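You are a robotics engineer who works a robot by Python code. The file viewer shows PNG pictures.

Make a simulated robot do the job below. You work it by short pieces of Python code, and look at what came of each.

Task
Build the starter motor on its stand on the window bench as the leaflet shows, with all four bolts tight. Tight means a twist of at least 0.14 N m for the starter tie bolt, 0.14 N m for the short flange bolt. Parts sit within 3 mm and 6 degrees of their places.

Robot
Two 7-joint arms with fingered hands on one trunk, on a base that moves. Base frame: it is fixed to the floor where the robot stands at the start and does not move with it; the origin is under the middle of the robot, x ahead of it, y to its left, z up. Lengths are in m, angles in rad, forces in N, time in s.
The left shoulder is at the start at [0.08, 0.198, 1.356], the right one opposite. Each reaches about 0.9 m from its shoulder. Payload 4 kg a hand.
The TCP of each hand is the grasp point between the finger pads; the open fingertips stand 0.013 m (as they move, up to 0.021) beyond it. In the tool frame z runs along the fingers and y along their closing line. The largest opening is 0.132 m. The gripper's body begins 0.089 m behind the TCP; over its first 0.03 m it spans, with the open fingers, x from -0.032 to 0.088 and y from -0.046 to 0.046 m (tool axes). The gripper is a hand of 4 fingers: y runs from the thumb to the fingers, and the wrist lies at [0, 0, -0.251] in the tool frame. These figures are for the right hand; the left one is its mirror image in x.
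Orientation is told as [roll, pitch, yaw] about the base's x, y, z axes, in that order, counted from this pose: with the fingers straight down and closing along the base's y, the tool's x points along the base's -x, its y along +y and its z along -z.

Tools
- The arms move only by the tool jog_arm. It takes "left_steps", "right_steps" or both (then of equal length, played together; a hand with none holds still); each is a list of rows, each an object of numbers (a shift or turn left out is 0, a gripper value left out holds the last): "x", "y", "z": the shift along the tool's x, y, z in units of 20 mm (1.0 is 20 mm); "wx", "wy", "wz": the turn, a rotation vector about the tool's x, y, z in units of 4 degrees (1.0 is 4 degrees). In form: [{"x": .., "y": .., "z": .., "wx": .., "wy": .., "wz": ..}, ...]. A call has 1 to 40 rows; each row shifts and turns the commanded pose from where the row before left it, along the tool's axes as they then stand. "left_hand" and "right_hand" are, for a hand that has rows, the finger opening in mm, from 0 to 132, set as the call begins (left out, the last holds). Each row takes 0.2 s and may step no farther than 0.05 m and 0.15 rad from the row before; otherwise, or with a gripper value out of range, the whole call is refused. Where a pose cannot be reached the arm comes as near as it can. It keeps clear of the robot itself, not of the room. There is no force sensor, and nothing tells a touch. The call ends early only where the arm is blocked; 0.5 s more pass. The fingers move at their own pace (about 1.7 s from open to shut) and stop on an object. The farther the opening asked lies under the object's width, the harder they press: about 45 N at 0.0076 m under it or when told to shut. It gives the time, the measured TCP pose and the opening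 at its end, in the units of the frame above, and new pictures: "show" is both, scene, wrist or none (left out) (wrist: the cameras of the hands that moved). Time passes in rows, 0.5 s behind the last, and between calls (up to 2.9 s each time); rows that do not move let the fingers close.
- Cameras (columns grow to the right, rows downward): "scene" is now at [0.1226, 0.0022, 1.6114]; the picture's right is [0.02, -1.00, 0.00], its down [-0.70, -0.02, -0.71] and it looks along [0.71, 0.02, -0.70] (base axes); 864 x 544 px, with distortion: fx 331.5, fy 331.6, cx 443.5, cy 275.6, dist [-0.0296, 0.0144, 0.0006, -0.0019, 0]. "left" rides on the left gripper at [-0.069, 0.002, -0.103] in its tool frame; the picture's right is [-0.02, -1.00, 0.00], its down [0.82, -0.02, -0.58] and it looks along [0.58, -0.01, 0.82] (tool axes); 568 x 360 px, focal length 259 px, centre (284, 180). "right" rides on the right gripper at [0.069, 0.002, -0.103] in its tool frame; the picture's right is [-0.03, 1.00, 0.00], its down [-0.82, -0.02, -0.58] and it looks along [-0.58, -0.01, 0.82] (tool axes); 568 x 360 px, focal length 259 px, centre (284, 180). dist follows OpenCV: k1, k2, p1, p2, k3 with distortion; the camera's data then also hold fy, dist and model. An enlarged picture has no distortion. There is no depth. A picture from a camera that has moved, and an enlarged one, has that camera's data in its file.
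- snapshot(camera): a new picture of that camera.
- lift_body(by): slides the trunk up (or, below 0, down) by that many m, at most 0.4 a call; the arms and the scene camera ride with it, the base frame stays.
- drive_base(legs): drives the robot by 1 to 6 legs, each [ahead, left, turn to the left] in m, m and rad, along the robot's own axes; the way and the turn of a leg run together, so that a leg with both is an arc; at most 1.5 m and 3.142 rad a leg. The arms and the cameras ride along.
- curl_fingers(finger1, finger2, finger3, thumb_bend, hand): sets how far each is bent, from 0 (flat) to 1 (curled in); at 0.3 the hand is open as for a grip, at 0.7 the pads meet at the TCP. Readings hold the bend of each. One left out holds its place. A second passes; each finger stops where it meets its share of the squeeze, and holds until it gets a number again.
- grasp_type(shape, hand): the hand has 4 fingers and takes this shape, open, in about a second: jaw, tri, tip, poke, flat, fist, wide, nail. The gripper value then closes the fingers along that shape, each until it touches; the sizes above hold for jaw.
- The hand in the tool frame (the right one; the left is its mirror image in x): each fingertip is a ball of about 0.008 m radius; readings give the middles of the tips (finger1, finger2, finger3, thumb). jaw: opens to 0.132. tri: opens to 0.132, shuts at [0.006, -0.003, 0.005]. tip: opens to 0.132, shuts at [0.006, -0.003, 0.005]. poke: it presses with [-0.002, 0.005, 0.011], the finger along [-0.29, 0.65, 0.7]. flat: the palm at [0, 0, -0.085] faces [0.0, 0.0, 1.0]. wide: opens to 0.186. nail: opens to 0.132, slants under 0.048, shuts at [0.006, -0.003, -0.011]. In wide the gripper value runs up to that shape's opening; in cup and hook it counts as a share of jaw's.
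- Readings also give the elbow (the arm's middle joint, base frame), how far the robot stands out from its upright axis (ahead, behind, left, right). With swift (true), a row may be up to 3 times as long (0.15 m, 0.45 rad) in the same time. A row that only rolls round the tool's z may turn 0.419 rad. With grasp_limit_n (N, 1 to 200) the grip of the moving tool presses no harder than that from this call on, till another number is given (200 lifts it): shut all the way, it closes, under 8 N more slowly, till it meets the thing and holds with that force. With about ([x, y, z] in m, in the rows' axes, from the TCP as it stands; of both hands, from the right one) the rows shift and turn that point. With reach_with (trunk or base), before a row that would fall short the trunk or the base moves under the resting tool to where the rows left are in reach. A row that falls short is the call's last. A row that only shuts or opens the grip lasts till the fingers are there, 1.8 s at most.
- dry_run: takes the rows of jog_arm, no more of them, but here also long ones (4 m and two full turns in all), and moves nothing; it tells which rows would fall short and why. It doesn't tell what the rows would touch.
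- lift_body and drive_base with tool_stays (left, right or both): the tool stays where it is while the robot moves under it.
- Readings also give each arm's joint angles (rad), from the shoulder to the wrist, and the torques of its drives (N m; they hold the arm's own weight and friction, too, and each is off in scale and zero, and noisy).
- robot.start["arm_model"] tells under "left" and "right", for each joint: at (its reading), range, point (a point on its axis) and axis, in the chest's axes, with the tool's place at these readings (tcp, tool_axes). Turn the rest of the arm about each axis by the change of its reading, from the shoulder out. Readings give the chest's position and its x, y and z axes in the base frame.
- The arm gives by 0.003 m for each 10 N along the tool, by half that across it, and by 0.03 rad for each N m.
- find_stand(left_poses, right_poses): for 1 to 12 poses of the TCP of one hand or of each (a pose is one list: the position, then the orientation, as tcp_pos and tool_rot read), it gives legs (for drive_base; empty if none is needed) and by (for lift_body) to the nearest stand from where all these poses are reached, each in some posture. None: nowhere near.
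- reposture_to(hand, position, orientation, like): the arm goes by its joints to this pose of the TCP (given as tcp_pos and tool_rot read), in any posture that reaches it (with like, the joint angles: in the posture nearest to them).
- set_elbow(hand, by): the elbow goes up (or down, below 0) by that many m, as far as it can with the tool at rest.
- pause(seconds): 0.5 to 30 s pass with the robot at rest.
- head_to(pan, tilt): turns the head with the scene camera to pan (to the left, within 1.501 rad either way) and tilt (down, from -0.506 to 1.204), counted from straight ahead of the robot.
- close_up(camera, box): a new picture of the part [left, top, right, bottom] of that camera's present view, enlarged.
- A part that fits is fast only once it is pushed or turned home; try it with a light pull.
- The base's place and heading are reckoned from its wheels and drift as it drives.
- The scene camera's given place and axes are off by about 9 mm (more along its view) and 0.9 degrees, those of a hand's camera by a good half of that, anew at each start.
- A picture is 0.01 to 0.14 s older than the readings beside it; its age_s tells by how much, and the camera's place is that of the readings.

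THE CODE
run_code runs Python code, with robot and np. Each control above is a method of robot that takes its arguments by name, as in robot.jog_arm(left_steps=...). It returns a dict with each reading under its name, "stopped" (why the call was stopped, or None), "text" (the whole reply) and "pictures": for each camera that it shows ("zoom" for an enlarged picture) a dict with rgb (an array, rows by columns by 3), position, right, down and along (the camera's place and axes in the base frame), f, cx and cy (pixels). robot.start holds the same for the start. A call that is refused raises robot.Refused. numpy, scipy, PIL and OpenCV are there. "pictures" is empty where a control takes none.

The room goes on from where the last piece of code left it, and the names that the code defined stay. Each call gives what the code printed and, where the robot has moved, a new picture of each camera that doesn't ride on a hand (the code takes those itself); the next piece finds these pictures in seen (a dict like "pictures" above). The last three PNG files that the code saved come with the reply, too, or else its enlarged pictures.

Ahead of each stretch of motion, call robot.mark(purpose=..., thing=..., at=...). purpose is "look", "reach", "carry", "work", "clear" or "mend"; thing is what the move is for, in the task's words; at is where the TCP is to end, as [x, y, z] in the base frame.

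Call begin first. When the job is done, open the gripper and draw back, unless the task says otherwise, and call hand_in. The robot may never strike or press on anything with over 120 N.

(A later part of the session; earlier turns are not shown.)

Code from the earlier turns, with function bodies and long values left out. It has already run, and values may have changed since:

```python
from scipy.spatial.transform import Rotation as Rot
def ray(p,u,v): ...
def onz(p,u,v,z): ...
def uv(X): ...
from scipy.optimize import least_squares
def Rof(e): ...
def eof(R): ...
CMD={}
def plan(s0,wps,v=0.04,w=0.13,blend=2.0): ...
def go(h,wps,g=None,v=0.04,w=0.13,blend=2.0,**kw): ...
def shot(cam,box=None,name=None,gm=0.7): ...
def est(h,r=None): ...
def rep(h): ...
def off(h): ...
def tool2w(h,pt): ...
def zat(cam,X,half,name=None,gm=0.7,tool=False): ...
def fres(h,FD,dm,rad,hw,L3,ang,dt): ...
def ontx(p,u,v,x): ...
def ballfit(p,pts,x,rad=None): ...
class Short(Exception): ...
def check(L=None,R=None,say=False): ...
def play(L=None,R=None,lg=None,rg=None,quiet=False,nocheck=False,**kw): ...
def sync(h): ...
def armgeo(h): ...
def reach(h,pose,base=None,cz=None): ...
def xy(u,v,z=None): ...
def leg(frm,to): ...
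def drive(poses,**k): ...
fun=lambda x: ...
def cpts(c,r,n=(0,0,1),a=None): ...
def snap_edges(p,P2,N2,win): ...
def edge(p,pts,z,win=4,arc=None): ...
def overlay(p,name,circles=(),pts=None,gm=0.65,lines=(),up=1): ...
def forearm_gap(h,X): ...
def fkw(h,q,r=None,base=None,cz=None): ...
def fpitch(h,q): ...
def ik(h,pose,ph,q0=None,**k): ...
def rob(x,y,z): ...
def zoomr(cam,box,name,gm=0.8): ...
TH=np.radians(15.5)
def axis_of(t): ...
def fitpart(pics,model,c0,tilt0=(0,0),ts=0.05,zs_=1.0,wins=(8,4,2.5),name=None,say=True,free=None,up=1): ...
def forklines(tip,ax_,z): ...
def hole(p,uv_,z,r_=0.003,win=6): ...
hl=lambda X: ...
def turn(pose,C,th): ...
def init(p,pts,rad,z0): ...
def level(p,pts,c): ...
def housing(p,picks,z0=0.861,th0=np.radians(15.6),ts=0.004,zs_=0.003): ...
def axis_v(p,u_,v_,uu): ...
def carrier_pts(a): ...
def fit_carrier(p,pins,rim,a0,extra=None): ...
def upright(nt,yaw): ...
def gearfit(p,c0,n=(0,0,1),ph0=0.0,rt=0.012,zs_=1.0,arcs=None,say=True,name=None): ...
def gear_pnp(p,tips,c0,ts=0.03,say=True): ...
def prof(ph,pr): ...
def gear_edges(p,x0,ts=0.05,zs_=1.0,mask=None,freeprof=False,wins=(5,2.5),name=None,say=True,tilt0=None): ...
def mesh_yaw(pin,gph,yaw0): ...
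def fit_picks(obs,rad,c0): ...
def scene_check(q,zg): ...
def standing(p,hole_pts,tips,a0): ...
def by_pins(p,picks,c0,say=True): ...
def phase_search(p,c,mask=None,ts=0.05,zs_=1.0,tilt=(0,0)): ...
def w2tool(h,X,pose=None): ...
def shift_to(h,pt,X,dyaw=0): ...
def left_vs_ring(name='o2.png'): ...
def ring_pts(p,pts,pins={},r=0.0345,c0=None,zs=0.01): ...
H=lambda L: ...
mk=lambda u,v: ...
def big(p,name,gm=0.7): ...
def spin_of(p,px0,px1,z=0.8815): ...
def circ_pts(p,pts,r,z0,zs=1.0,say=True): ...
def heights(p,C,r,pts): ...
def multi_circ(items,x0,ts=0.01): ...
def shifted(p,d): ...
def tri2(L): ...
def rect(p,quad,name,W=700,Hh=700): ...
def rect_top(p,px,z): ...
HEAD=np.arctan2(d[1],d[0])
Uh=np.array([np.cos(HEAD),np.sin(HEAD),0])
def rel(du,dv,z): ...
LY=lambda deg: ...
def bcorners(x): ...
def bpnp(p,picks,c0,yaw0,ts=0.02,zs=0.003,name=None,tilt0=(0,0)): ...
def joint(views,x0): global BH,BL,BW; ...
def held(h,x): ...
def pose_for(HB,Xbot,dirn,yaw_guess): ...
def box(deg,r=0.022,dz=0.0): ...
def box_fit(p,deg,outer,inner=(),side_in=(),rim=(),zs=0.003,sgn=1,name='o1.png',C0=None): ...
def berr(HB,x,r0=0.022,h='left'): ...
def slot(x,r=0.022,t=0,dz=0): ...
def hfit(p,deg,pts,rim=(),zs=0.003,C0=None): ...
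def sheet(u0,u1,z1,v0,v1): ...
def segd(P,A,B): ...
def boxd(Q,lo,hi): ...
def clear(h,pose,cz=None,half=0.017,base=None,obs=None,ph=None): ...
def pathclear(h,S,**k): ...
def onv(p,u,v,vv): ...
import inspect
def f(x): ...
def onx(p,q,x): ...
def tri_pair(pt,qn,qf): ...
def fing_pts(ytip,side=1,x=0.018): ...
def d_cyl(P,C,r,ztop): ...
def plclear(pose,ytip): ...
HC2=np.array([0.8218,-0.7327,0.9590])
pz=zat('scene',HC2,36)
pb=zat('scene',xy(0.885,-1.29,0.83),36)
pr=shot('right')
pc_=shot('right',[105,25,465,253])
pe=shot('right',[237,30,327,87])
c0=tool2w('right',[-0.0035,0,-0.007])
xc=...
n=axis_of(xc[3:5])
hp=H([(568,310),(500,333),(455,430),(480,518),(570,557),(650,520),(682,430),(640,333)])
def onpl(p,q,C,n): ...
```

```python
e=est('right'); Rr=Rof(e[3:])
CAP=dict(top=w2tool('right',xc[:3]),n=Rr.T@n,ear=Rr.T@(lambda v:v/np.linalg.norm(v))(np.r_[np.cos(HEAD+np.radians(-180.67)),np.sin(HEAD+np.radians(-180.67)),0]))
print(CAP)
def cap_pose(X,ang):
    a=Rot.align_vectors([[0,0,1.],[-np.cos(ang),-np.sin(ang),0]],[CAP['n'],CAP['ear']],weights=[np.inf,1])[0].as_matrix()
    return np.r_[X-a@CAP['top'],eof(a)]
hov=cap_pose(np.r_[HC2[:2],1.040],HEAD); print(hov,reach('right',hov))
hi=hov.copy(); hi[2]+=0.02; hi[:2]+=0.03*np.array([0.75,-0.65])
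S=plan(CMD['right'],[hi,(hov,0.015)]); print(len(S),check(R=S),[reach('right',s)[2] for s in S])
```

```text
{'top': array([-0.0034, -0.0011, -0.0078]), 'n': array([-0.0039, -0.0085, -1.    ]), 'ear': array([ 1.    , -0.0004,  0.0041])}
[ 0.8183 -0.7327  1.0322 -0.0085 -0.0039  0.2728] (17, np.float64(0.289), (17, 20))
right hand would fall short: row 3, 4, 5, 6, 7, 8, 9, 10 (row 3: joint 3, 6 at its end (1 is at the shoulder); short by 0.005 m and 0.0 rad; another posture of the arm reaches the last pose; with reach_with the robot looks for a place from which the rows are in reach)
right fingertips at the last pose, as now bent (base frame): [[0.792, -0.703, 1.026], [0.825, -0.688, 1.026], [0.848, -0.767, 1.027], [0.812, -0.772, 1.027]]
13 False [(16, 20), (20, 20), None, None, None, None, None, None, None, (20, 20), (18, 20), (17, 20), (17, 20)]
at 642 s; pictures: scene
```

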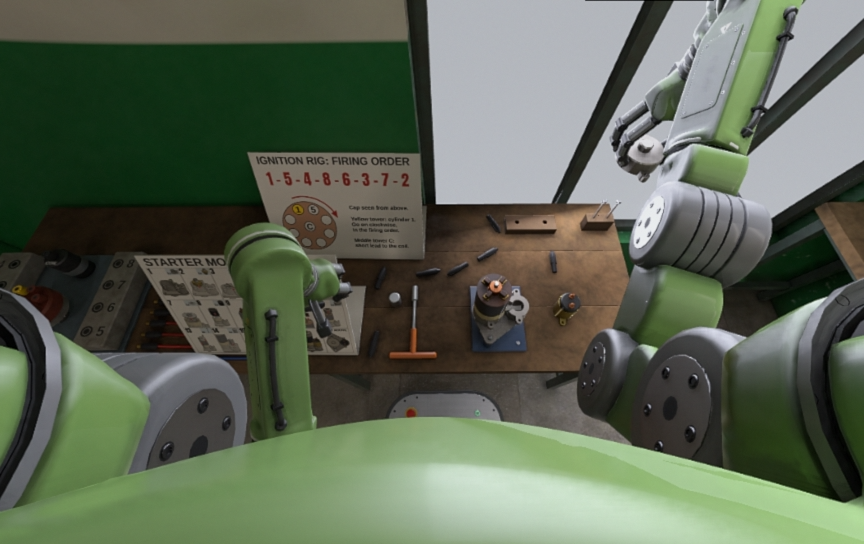

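```python
mid=np.r_[xy(0.71,-1.10,1.055),hov[3:]]
hi=hov.copy(); hi[2]+=0.006; hi[:2]+=0.03*np.array([0.75,-0.65])
S=plan(CMD['right'],[mid,hi,(hov,0.015)]); print(len(S),[reach('right',s)[2] for s in S])
if check(R=S):
    robot.mark(purpose='carry',thing='end cap',at=[float(x) for x in hov[:3]])
    play(R=S); sync('left')
    pr=shot('right'); big(pr,'a.png',0.9)
    pe=shot('right',[194,0,374,114]); big(pe,'b.png',0.8)
    pz=zat('scene',HC2+[0,0,0.03],45); big(pz,'c.png')
```

```text
13 [(16, 20), (17, 20), (18, 20), (17, 20), (17, 20), (17, 20), (18, 20), (18, 20), (18, 20), (18, 20), (17, 20), (17, 20), (17, 20)]
right t 645.8 pos [ 0.8192 -0.7325  1.0313] rot [-0.0069 -0.0073  0.27  ] err mm [ 0.9  0.1 -1. ] mrad [ 2. -3. -3.] grip 0.0598
   q [-0.302, -0.89, 1.552, 1.361, 1.969, 2.716, 0.702] tq [-0.78, 3.41, 11.52, 5.43, 0.03, 0.01, 0.07] elbow [0.5713, -0.8869, 1.1837] chest z 1.3975
at 646 s; pictures: scene, a.png, b.png, c.png
```

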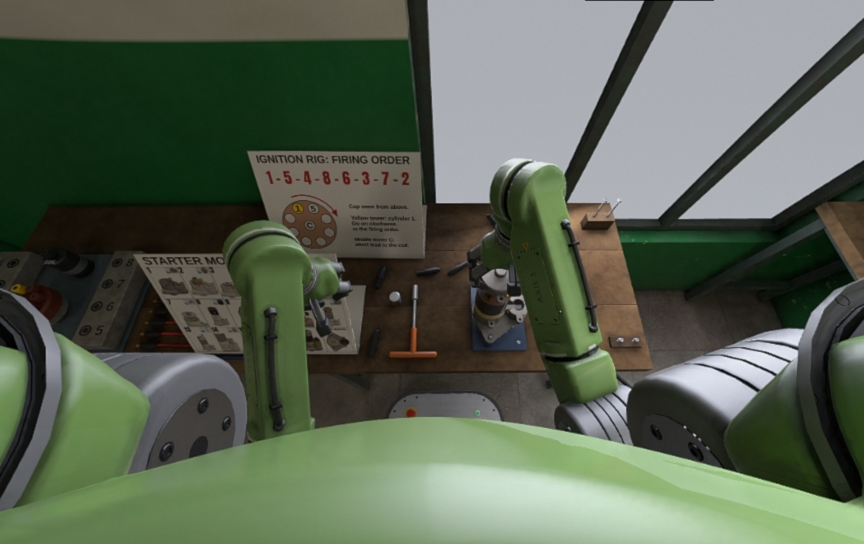

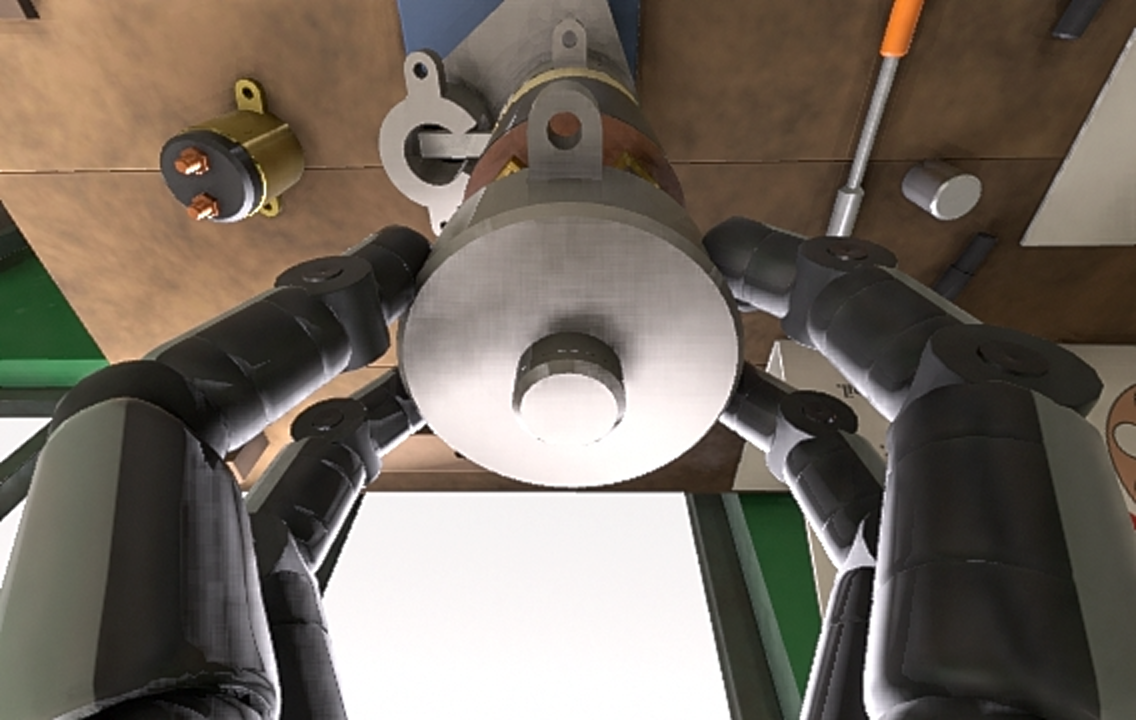

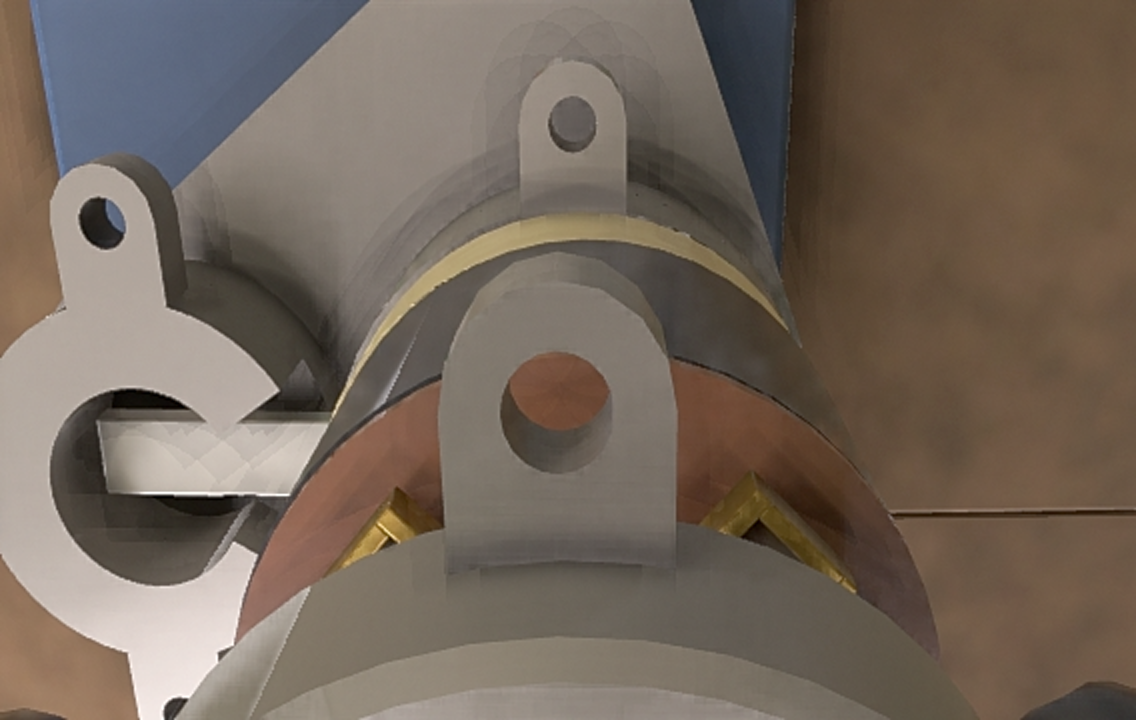

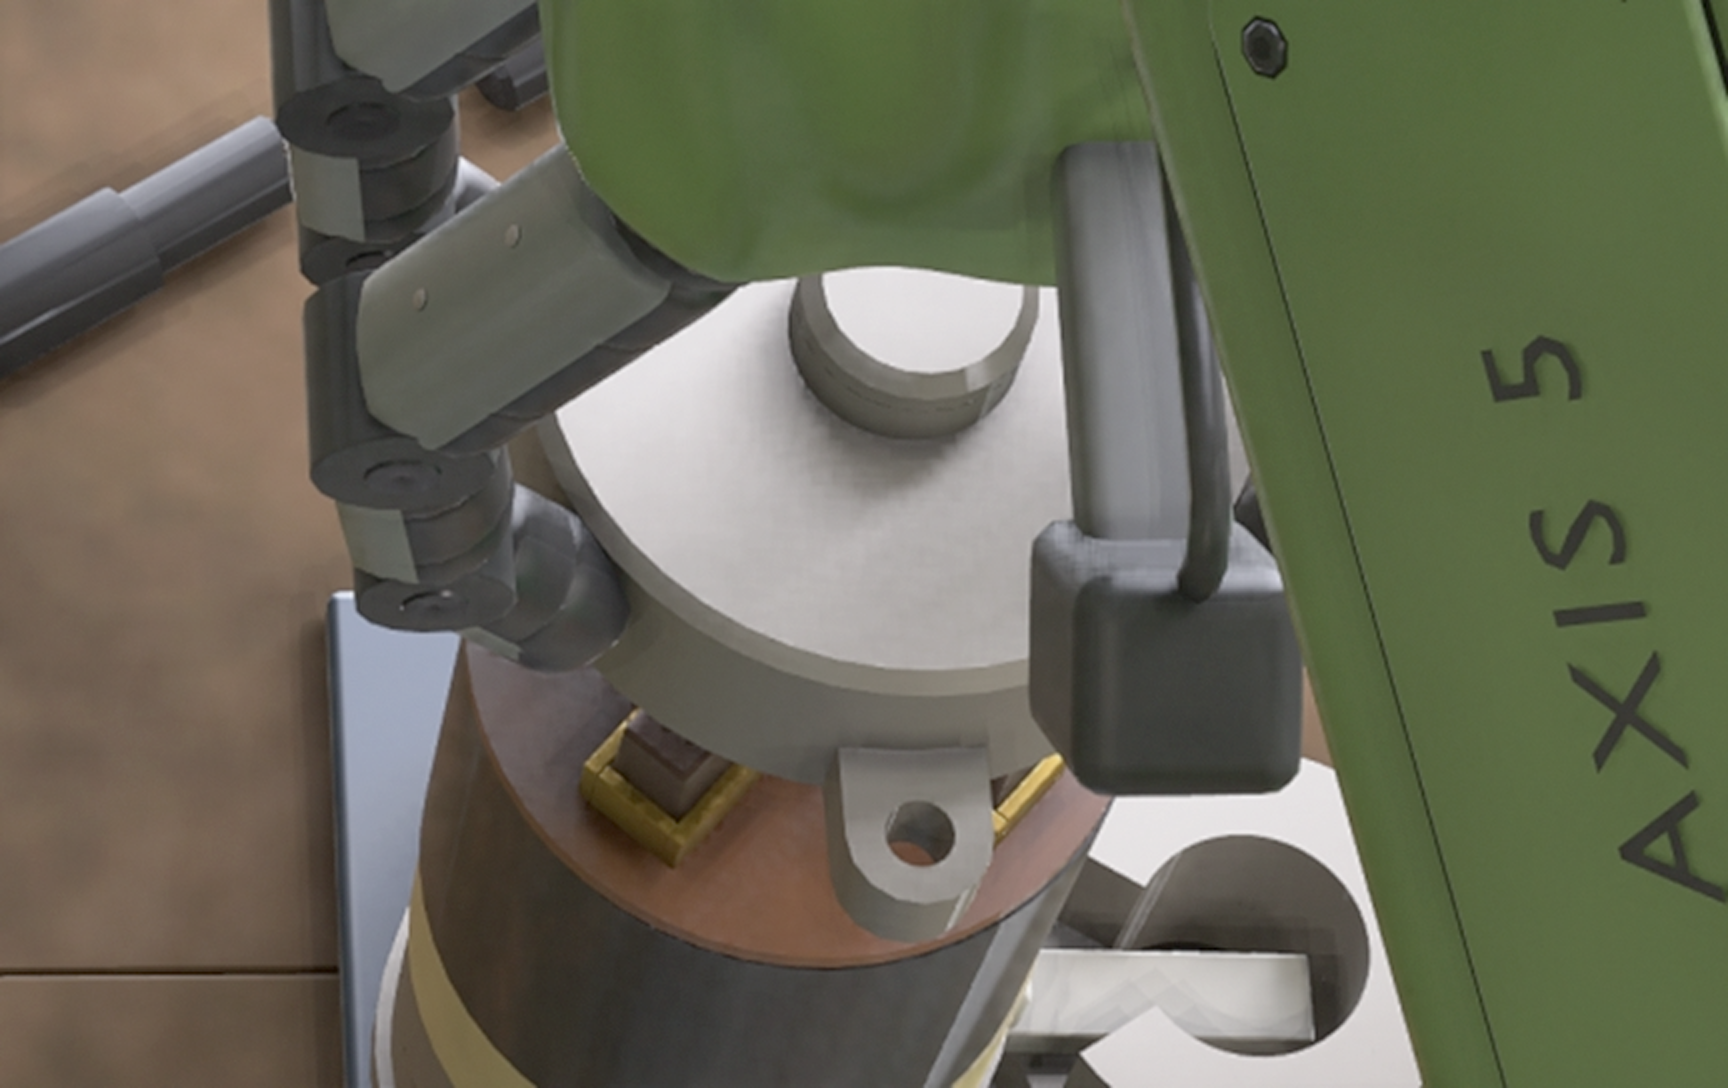

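```python
dp=H([(243,620),(262,540),(297,482),(340,440),(400,398),(435,382),(680,363),(740,385),(800,420),(860,476),(900,530),(930,610)])
d0=circ_pts(pe,dp,0.038,0.9615,zs=0.001)
xd=fitpart(pe,[(0.038,0,[(-75,-22),(22,75)])],d0,ts=0.001,zs_=0.001,wins=(2.5,2,1.5),name='o1.png',up=2)
hp=H([(572,96),(549,123),(573,152),(597,124)])
eh=np.mean([onz(pe,*q,0.8615) for q in hp],0); d=eh-xd[:3]; print('ear hole',eh,np.linalg.norm(d[:2]),np.degrees(np.arctan2(-d[1],-d[0])-HEAD), 'r',np.linalg.norm(onz(pe,*hp[1],0.8615)-onz(pe,*hp[3],0.8615))/2)
sp=H([(102,197),(79,222),(103,249),(126,224)]); sh=np.mean([onz(pe,*q,0.8615) for q in sp],0); print('sol hole',uv(sh[:2])-uv(xd[:2]))
pc_=shot('right',[105,25,465,253])
xc=fitpart(pc_,[(0.036,0,[(-60,60),(130,230)]),(0.038,-0.002,[(-100,100)]),(0.00972,0.0116,[(-90,90)]),(0.038,-0.0281,[(-50,-14),(14,50)])],tool2w('right',CAP['top']),(0,0),ts=0.05,wins=(3,2,1.5))
n=axis_of(xc[3:5]); print('cap-disc',uv((xc[:3]-n*0.028)[:2])-uv(xd[:2]),xc[2]-xd[2])
hp2=H([(556,350),(501,411),(557,473),(611,411)])
for h in (-0.012,-0.016,-0.02):
    ch=np.mean([onpl(pe,q,xc[:3]+n*h,n) for q in hp2],0); d=ch-xc[:3]-n*h; print(h,np.linalg.norm(d[:2]),np.degrees(np.arctan2(-d[1],-d[0])-HEAD),np.linalg.norm(onpl(pe,hp2[1],xc[:3]+n*h,n)-onpl(pe,hp2[3],xc[:3]+n*h,n))/2)
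def oncyl(p,q,C,r):
    o,d=ray(p,*q); a=d[:2]@d[:2]; b=2*d[:2]@(o-C)[:2]; c=(o-C)[:2]@(o-C)[:2]-r*r; t=(-b-np.sqrt(b*b-4*a*c))/(2*a); return o+t*d
print('ear junction',oncyl(pe,H([(560,562)])[0],xc[:3],0.038)-xc[:3])
```

```text
circle [ 0.8215 -0.7322  0.9609] [-0.68  0.26  0.42  0.17  0.04 -0.11 -0.13 -0.13 -0.08 -0.07  0.15  0.01]
fit [ 0.8216 -0.7321  0.9608] tilt deg [ 0. -0.] free [] inliers 34/36 rms 0.38
ear hole [ 0.7743 -0.7461  0.8615] 0.04930234477488802 0.8895341038382412 r 0.0033461407456346764
sol hole [-0.0388 -0.069 ]
fit [ 0.823  -0.7324  1.039 ] tilt deg [ 0.19 -0.08] free [] inliers 217/221 rms 0.21
cap-disc [ 0.0014 -0.0006] 0.07818258578968296
-0.012 0.047763647661256056 -0.3078794139707469 0.0032063593567513236
-0.016 0.04693627687477266 -0.18560593249465032 0.003332040755144313
-0.02 0.046109127519782085 -0.05894494093984843 0.0034577221535372353
ear junction [-0.0366 -0.0101 -0.016 ]
at 646 s; pictures: o1.png
```

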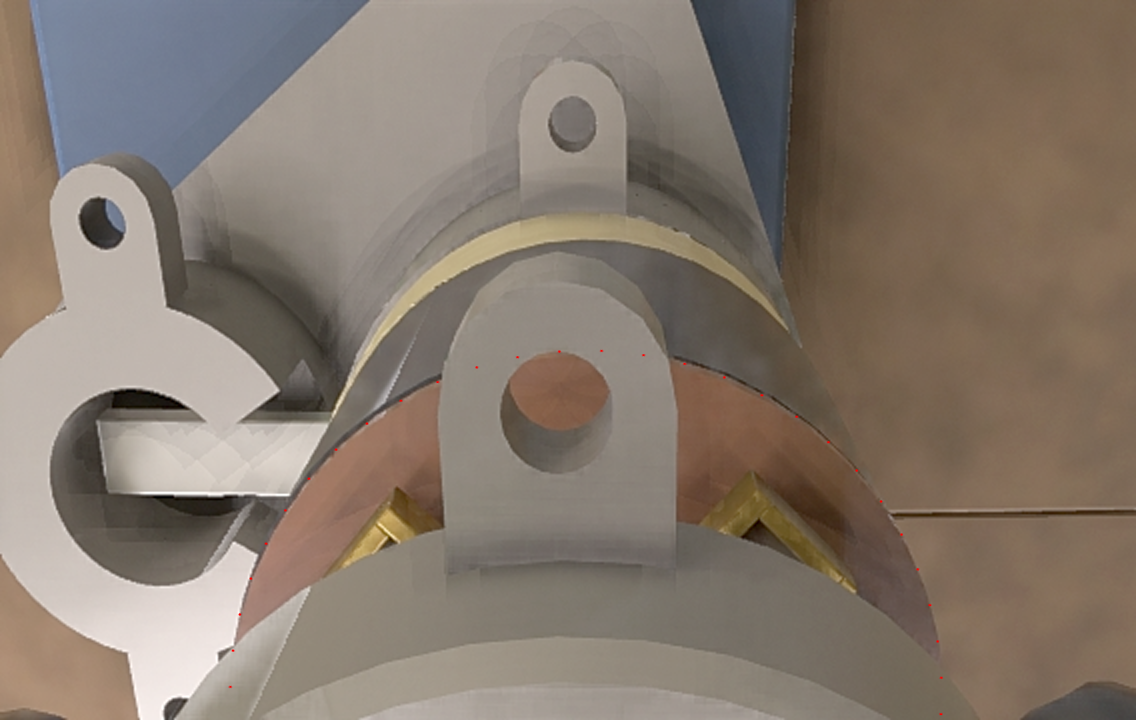

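```python
lo=H([(375,338),(420,283),(470,245),(520,222),(630,217),(690,237),(745,276),(780,315)])
for z in (0.8615,0.866,0.872):
    c_=circ_pts(pe,lo,0.038,z,zs=0.0003); d=eh-c_; print(z,np.linalg.norm(d[:2]),np.degrees(np.arctan2(-d[1],-d[0])-HEAD),uv(c_[:2])-uv(xd[:2]))
# ear sides
for q in [(519,130),(521,210),(627,125),(627,208)]: print(uv(onz(pe,*H([q])[0],0.8615)[:2])-uv(xd[:2]))
print(HEAD,TH)
```

```text
circle [ 0.8213 -0.7324  0.8615] [ 0.16 -0.16 -0.13  0.08  0.05  0.08 -0.06 -0.01]
0.8615 0.04893948453933249 0.6488127320315432 [-0.0004 -0.0002]
circle [ 0.8209 -0.7324  0.866 ] [-0.03 -0.19 -0.07  0.18  0.15  0.12 -0.12 -0.17]
0.866 0.048566168708614486 0.7066095843842984 [-0.0007 -0.0002]
circle [ 0.8204 -0.7325  0.8719] [-0.26 -0.23 -0.    0.31  0.28  0.18 -0.18 -0.38]
0.872 0.048062770299590274 0.7855105054220833 [-0.0012 -0.0001]
[-0.0488 -0.0084]
[-0.039  -0.0086]
[-0.049   0.0067]
[-0.0388  0.0066]
0.2732005470460978 0.27052603405912107
at 646 s; pictures: none, as the robot has not moved
```

```python
e=est('right'); Rr=Rof(e[3:])
a=HEAD+np.radians(-180.19)
CAP=dict(top=w2tool('right',xc[:3]),n=Rr.T@n,ear=Rr.T@np.r_[np.cos(a),np.sin(a),0]); print(CAP)
TC=xd[:3].copy(); TC[:2]-=0.0003*Uh[:2]
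tg=cap_pose(TC+[0,0,0.028+0.013],HEAD+np.radians(0.4))-off('right'); print(tg-CMD['right'])
go('right',[tg],v=0.01)
pe=shot('right',[194,0,374,114])
print(tool2w('right',CAP['top'])-TC)
xd=fitpart(pe,[(0.038,0,[(-55,-22),(22,55)])],xd[:3],ts=0.001,zs_=0.0003,wins=(5,2.5,1.5),name='o1.png',up=2)
pz=zat('scene',HC2+[0,0,0.0],40); big(pz,'c.png')
```

```text
{'top': array([-0.0038, -0.001 , -0.0077]), 'n': array([-0.005 , -0.0097, -0.9999]), 'ear': array([ 1.    ,  0.0001, -0.0073])}
[-0.0017  0.0002 -0.0372 -0.0028  0.0022  0.0103]
right t 647.5 pos [ 0.8177 -0.7318  0.9943] rot [-0.0079 -0.0063  0.2794] err mm [ 1.2  0.7 -0.7] mrad [ 3. -5. -4.] grip 0.0598
   q [-0.307, -0.806, 1.351, 1.438, 2.058, 2.611, 0.787] tq [-0.85, 2.99, 11.18, 5.62, -0.09, 0.15, 0.05] elbow [0.567, -0.8893, 1.1599] chest z 1.3975
[0.0003 0.0005 0.0412]
fit [ 0.8217 -0.7325  0.9608] tilt deg [-0. -0.] free [] inliers 17/20 rms 0.42
at 647 s; pictures: scene, o1.png, c.png
```

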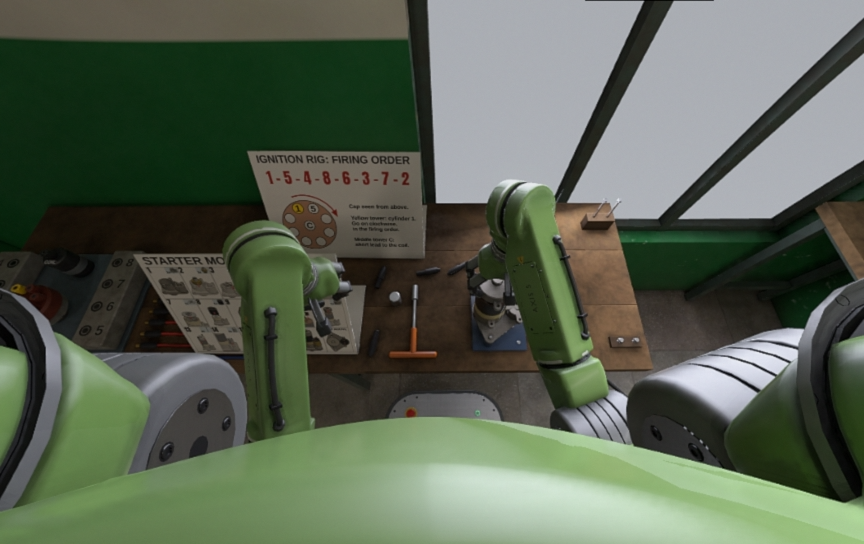

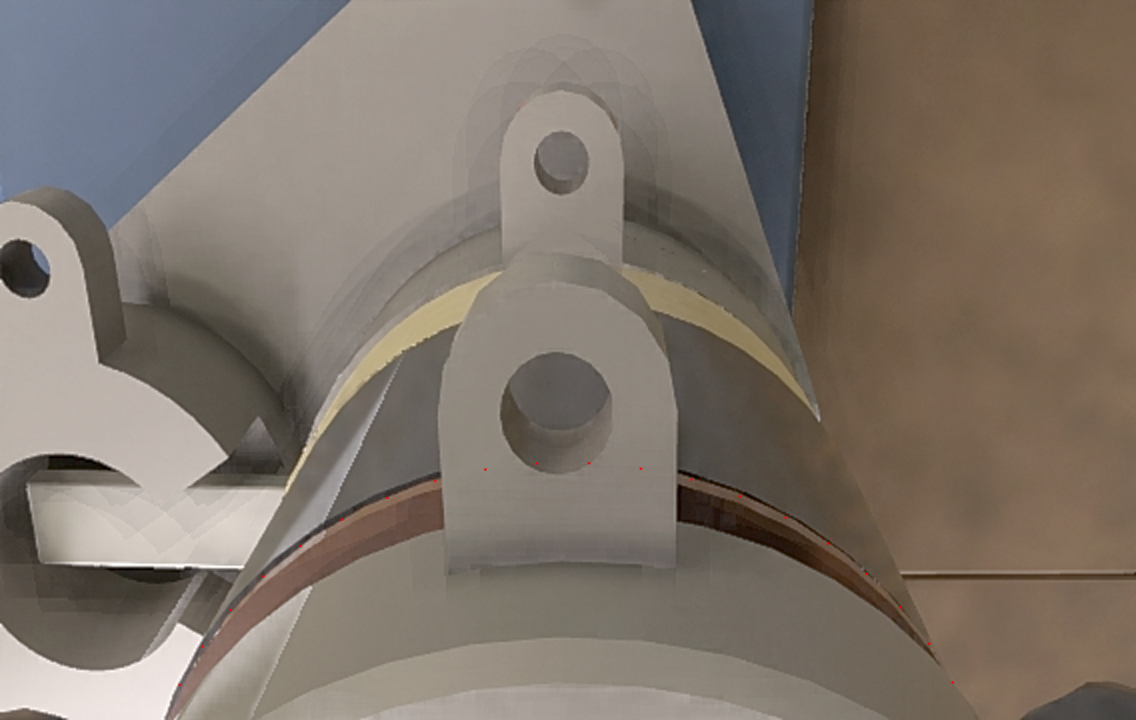

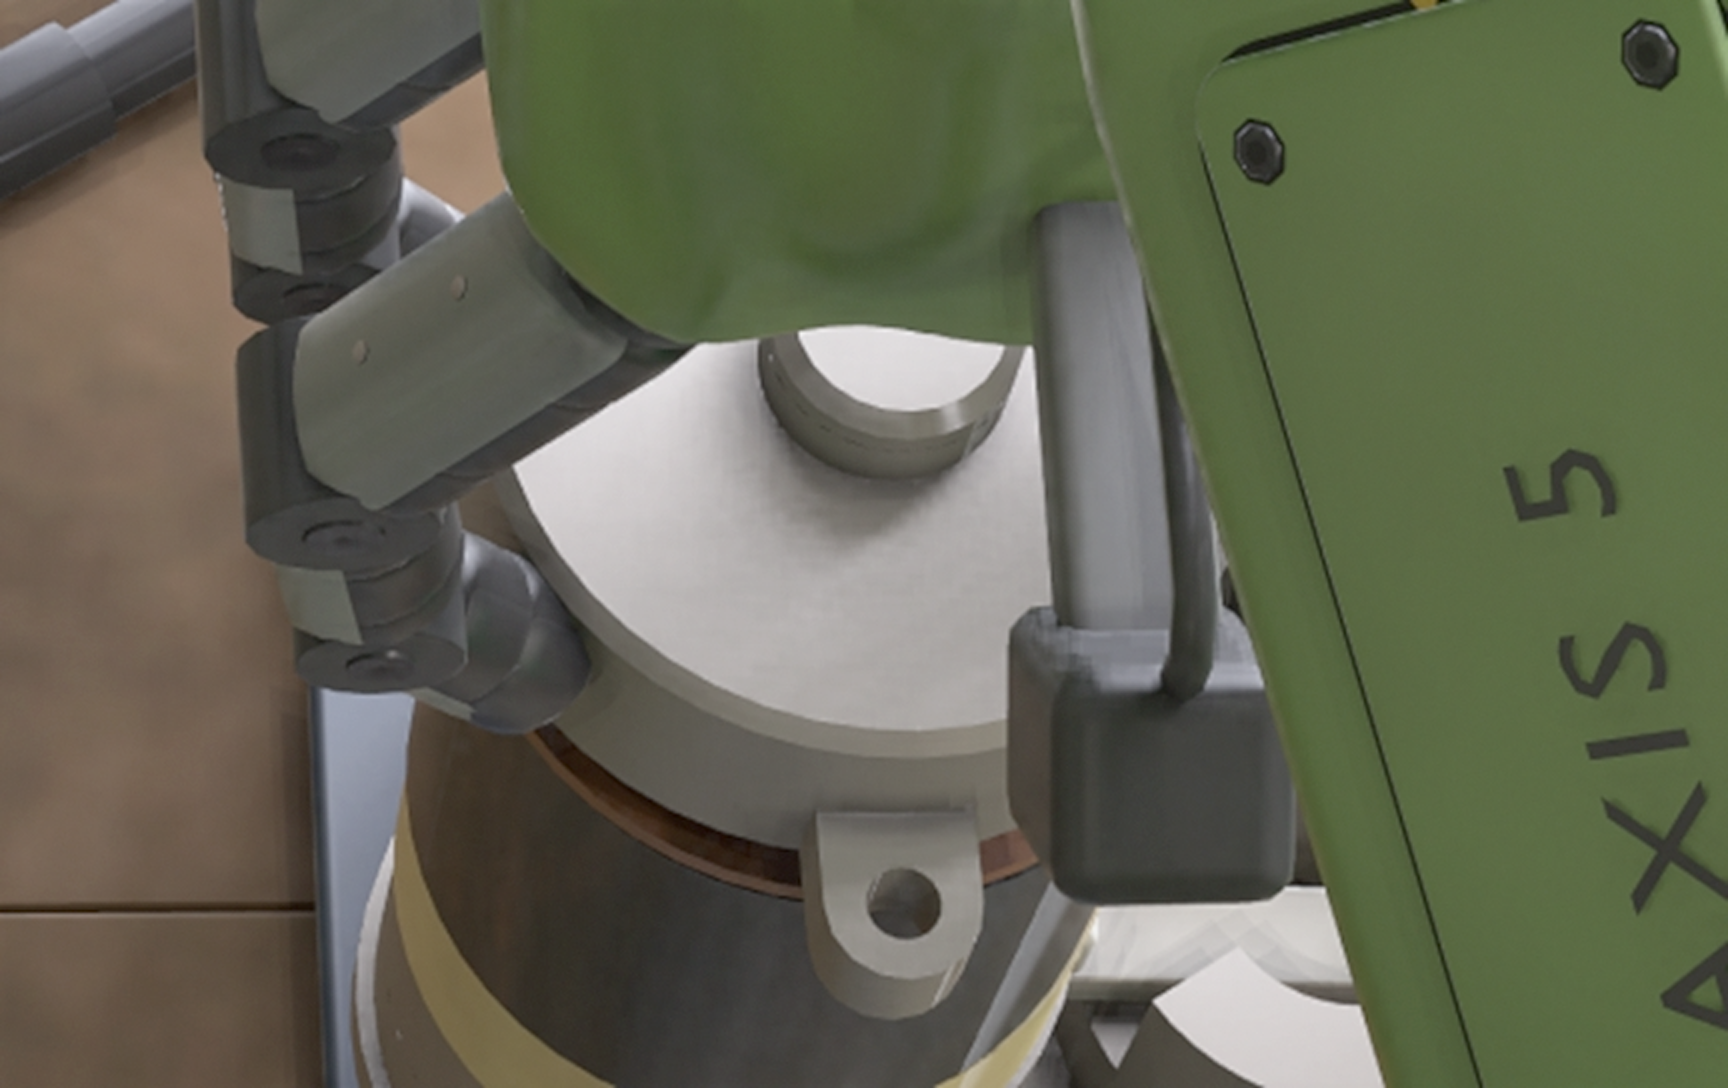

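```python
TC=xd[:3].copy(); TC[:2]-=0.0002*Uh[:2]
t1=shift_to('right',CAP['top'],TC+[0,0,0.028+0.011]); t2=shift_to('right',CAP['top'],TC+[0,0,0.028+0.004])
go('right',[t1,t2],v=0.003,blend=1)
def capchk():
    pc_=shot('right',[105,25,465,253])
    xc=fitpart(pc_,[(0.036,0,[(-60,60),(130,230)]),(0.038,-0.002,[(-100,100)]),(0.00972,0.0116,[(-90,90)])],tool2w('right',CAP['top']),(0,0),ts=0.05,wins=(4,2,1.5))
    print('in hand',np.round((w2tool('right',xc[:3])-CAP['top'])*1000,2),'rel tower',np.round((xc[:3]-TC)*1000,1)); return xc
xc=capchk()
pe=shot('right',[194,0,374,114]); big(pe,'b.png',0.8)
pz=zat('scene',HC2+[0,0,0.0],40); big(pz,'c.png')
```

```text
right t 649.0 pos [ 0.8176 -0.733   0.9855] rot [-0.0065 -0.0061  0.2782] err mm [ 1.1  0.4 -0.3] mrad [ 5. -4. -5.] grip 0.0598
   q [-0.304, -0.789, 1.304, 1.456, 2.082, 2.583, 0.81] tq [-0.77, 2.71, 11.04, 4.79, 0.01, 0.03, 0.02] elbow [0.567, -0.891, 1.1506] chest z 1.3975
fit [ 0.8215 -0.7329  0.9932] tilt deg [0.2  0.16] free [] inliers 200/201 rms 0.21
in hand [-0.08 -0.02 -0.01] rel tower [-0.  -0.3 32.5]
at 649 s; pictures: scene, b.png, c.png
```

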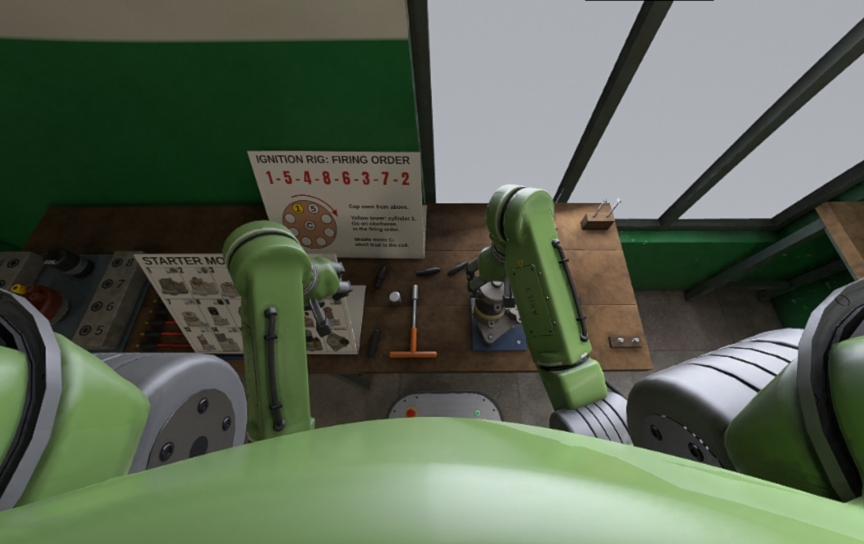

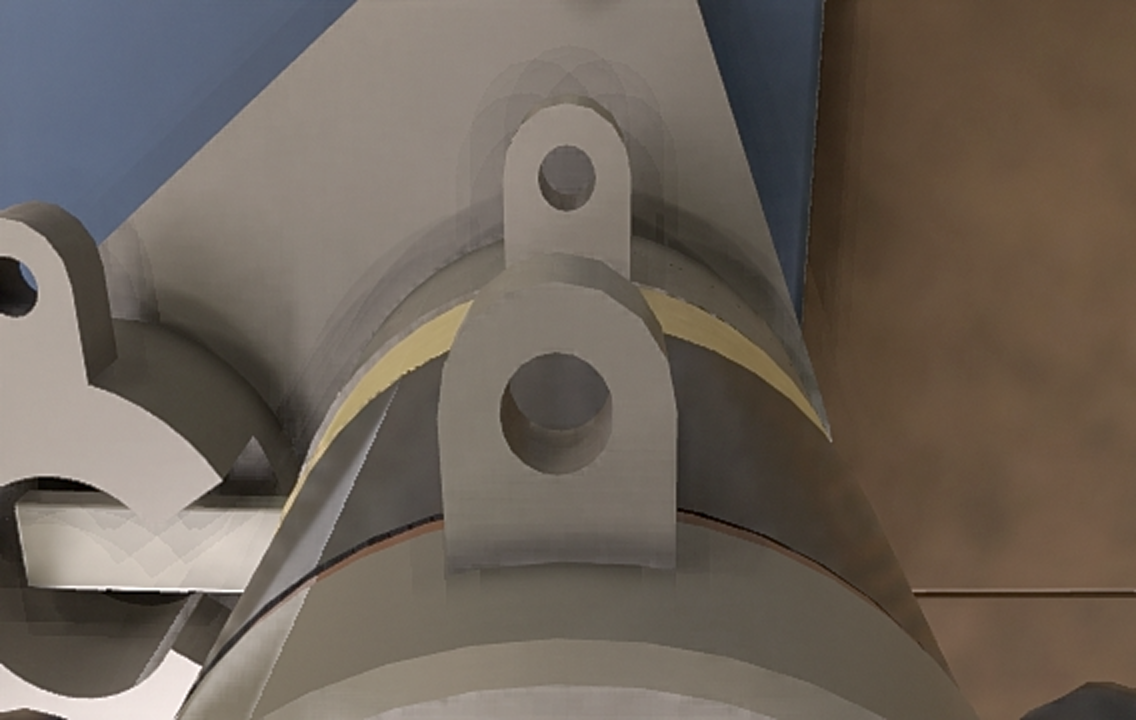

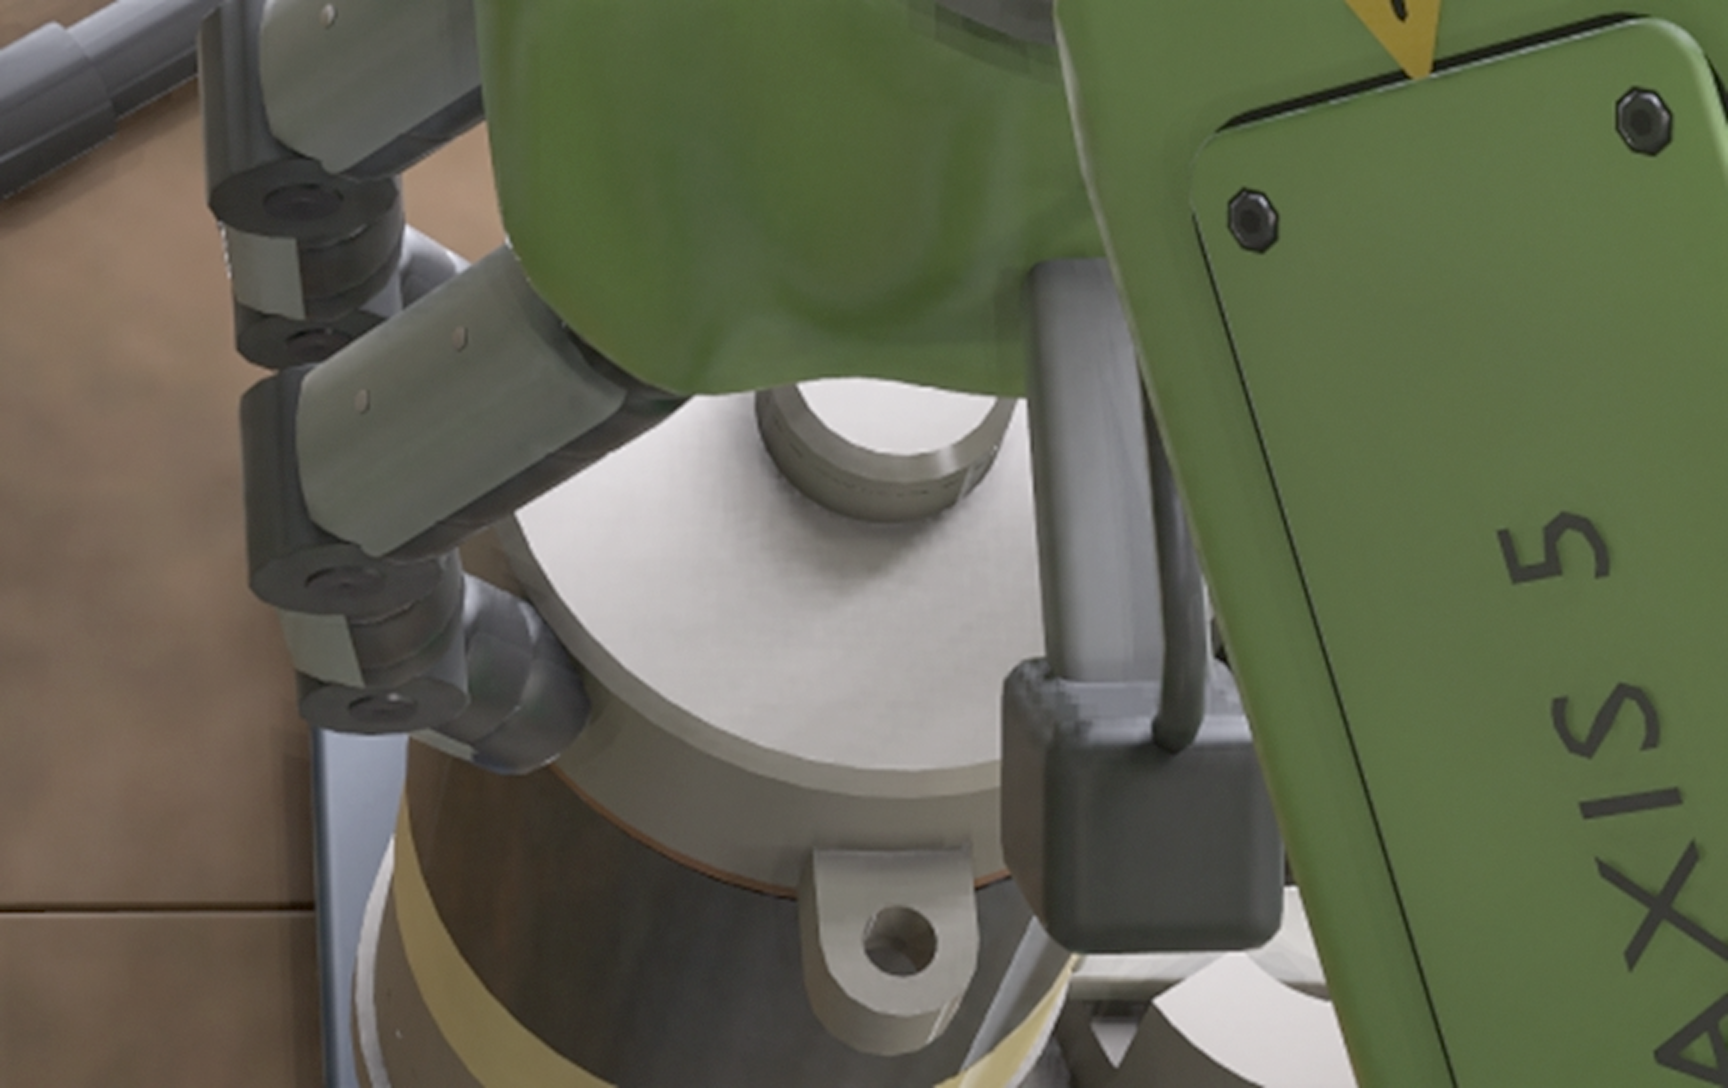

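```python
c=CMD['right'].copy(); c[2]-=0.0062
go('right',[c],v=0.002,blend=1)
xc=capchk()
pe=shot('right',[194,0,374,114]); big(pe,'b.png',0.8)
pz=zat('scene',HC2+[0,0,0.0],40); big(pz,'c.png')
```

```text
right t 650.5 pos [ 0.8175 -0.732   0.9852] rot [-0.0078 -0.0082  0.2794] err mm [1.  1.3 5.6] mrad [ 4. -7. -4.] grip 0.0598
   q [-0.302, -0.782, 1.295, 1.456, 2.087, 2.576, 0.812] tq [-0.89, 0.83, 6.84, 2.55, -0.09, -0.26, 0.02] elbow [0.5667, -0.8889, 1.1486] chest z 1.3987
fit [ 0.8216 -0.7319  0.9933] tilt deg [0.07 0.44] free [] inliers 199/200 rms 0.21
in hand [-0.17 -0.06 -0.38] rel tower [ 0.   0.7 32.6]
at 650 s; pictures: scene, b.png, c.png
```

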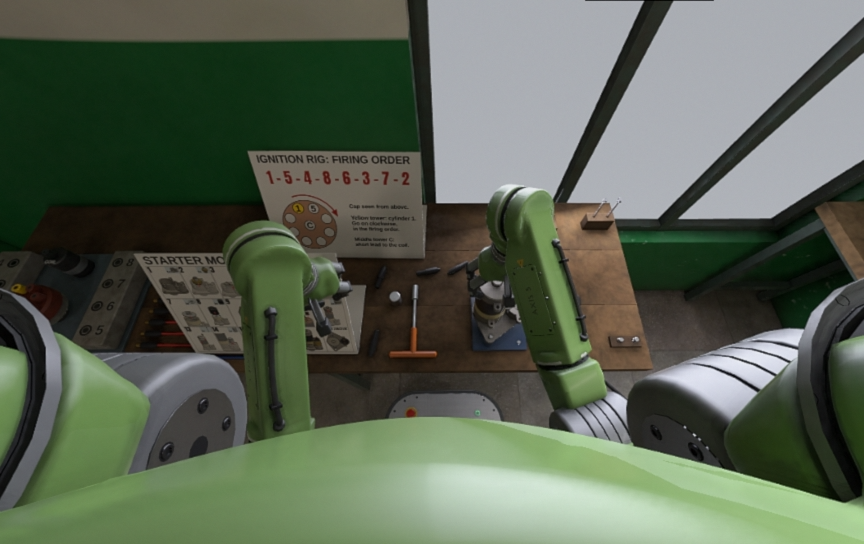

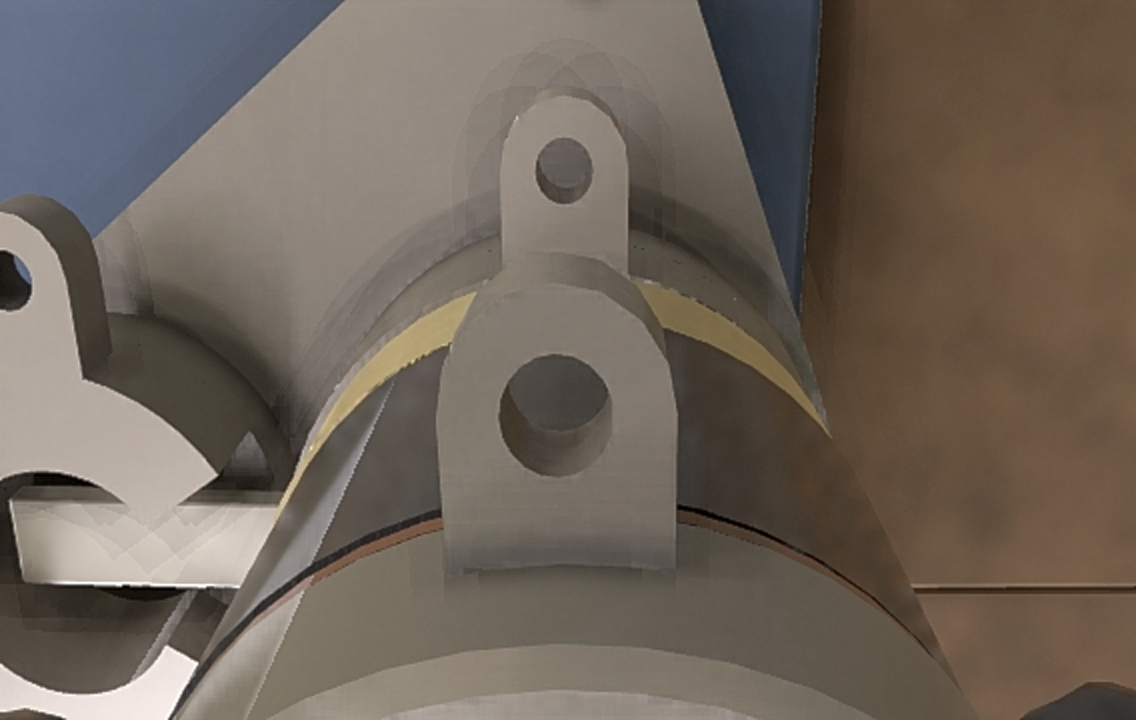

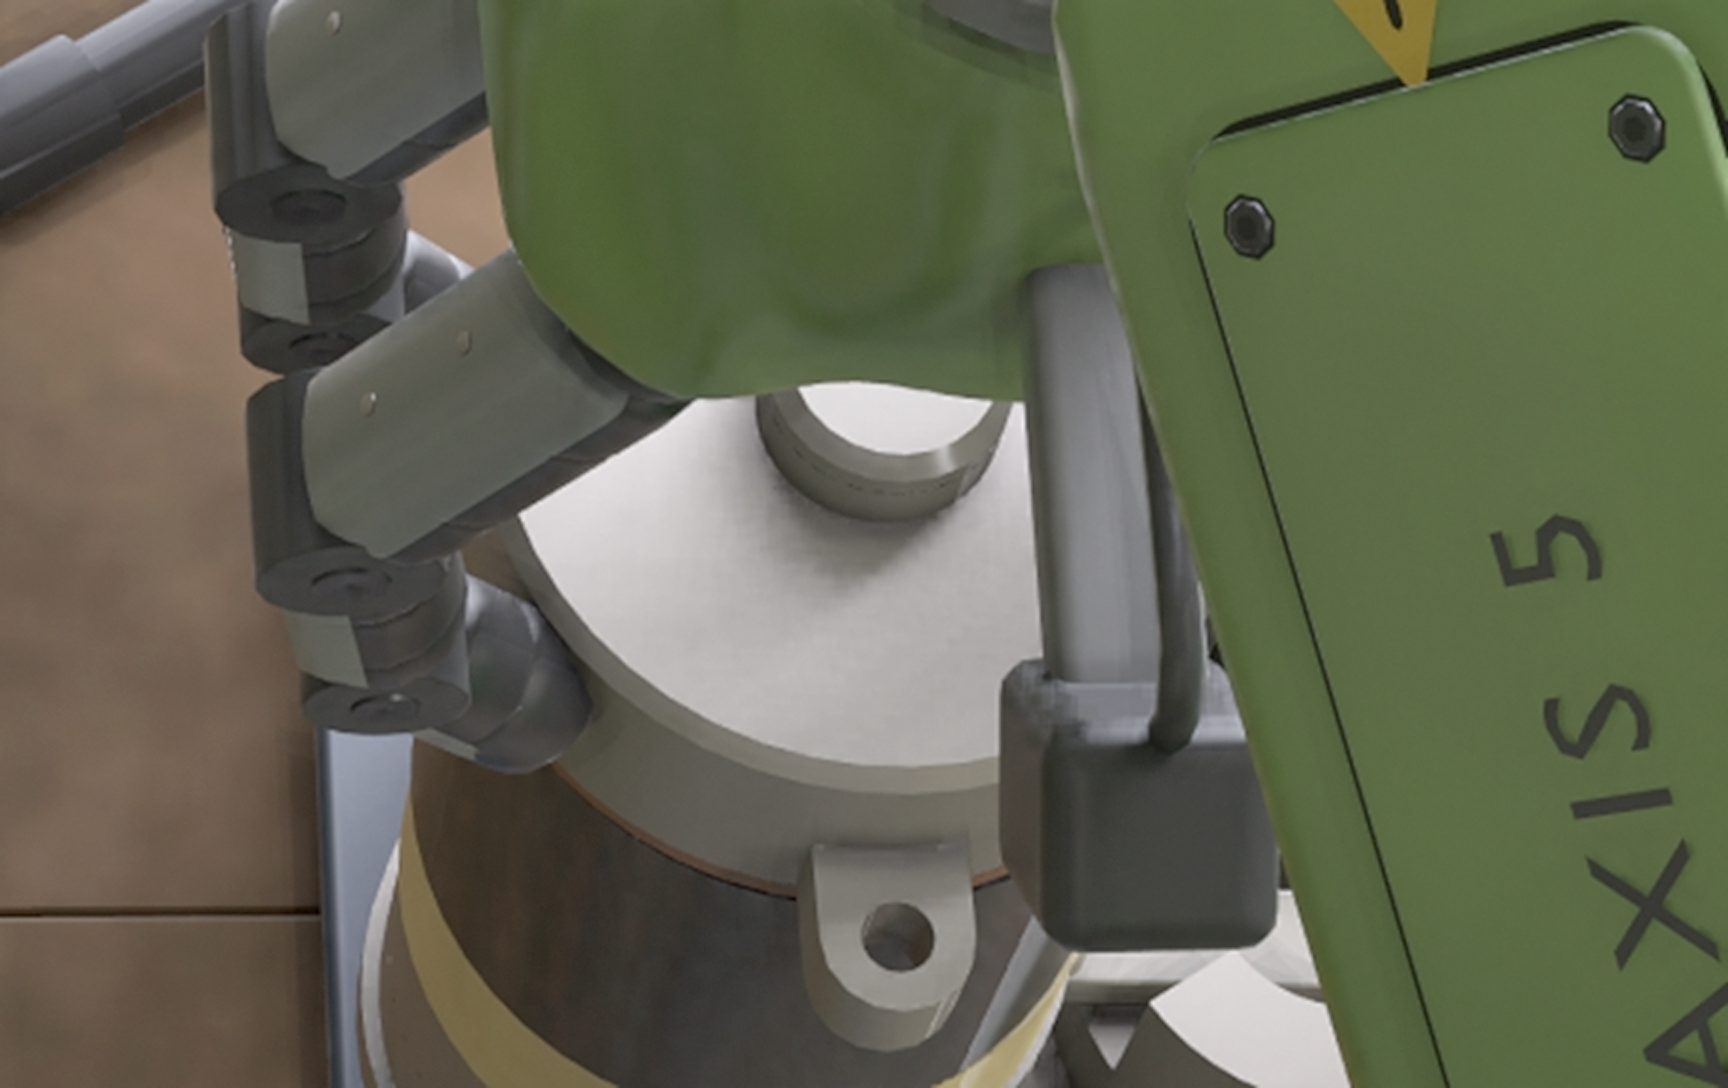

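```python
c=CMD['right'].copy(); c[2]+=0.0045
go('right',[c],v=0.003,blend=1)
xc=capchk()
pe=shot('right',[224,10,344,86]); big(pe,'b.png',0.8)
```

```text
right t 651.5 pos [ 0.8168 -0.7321  0.9853] rot [-0.0072 -0.0071  0.2791] err mm [0.3 1.2 1.2] mrad [ 4. -5. -4.] grip 0.056
   q [-0.305, -0.785, 1.299, 1.457, 2.084, 2.581, 0.812] tq [-0.56, 2.9, 10.48, 5.28, 0.05, -0.15, 0.08] elbow [0.5676, -0.89, 1.148] chest z 1.398
fit [ 0.8215 -0.7322  0.9935] tilt deg [0.1  0.44] free [] inliers 194/196 rms 0.25
in hand [-0.81 -0.45 -0.5 ] rel tower [ 0.   0.3 32.7]
at 652 s; pictures: scene, b.png
```

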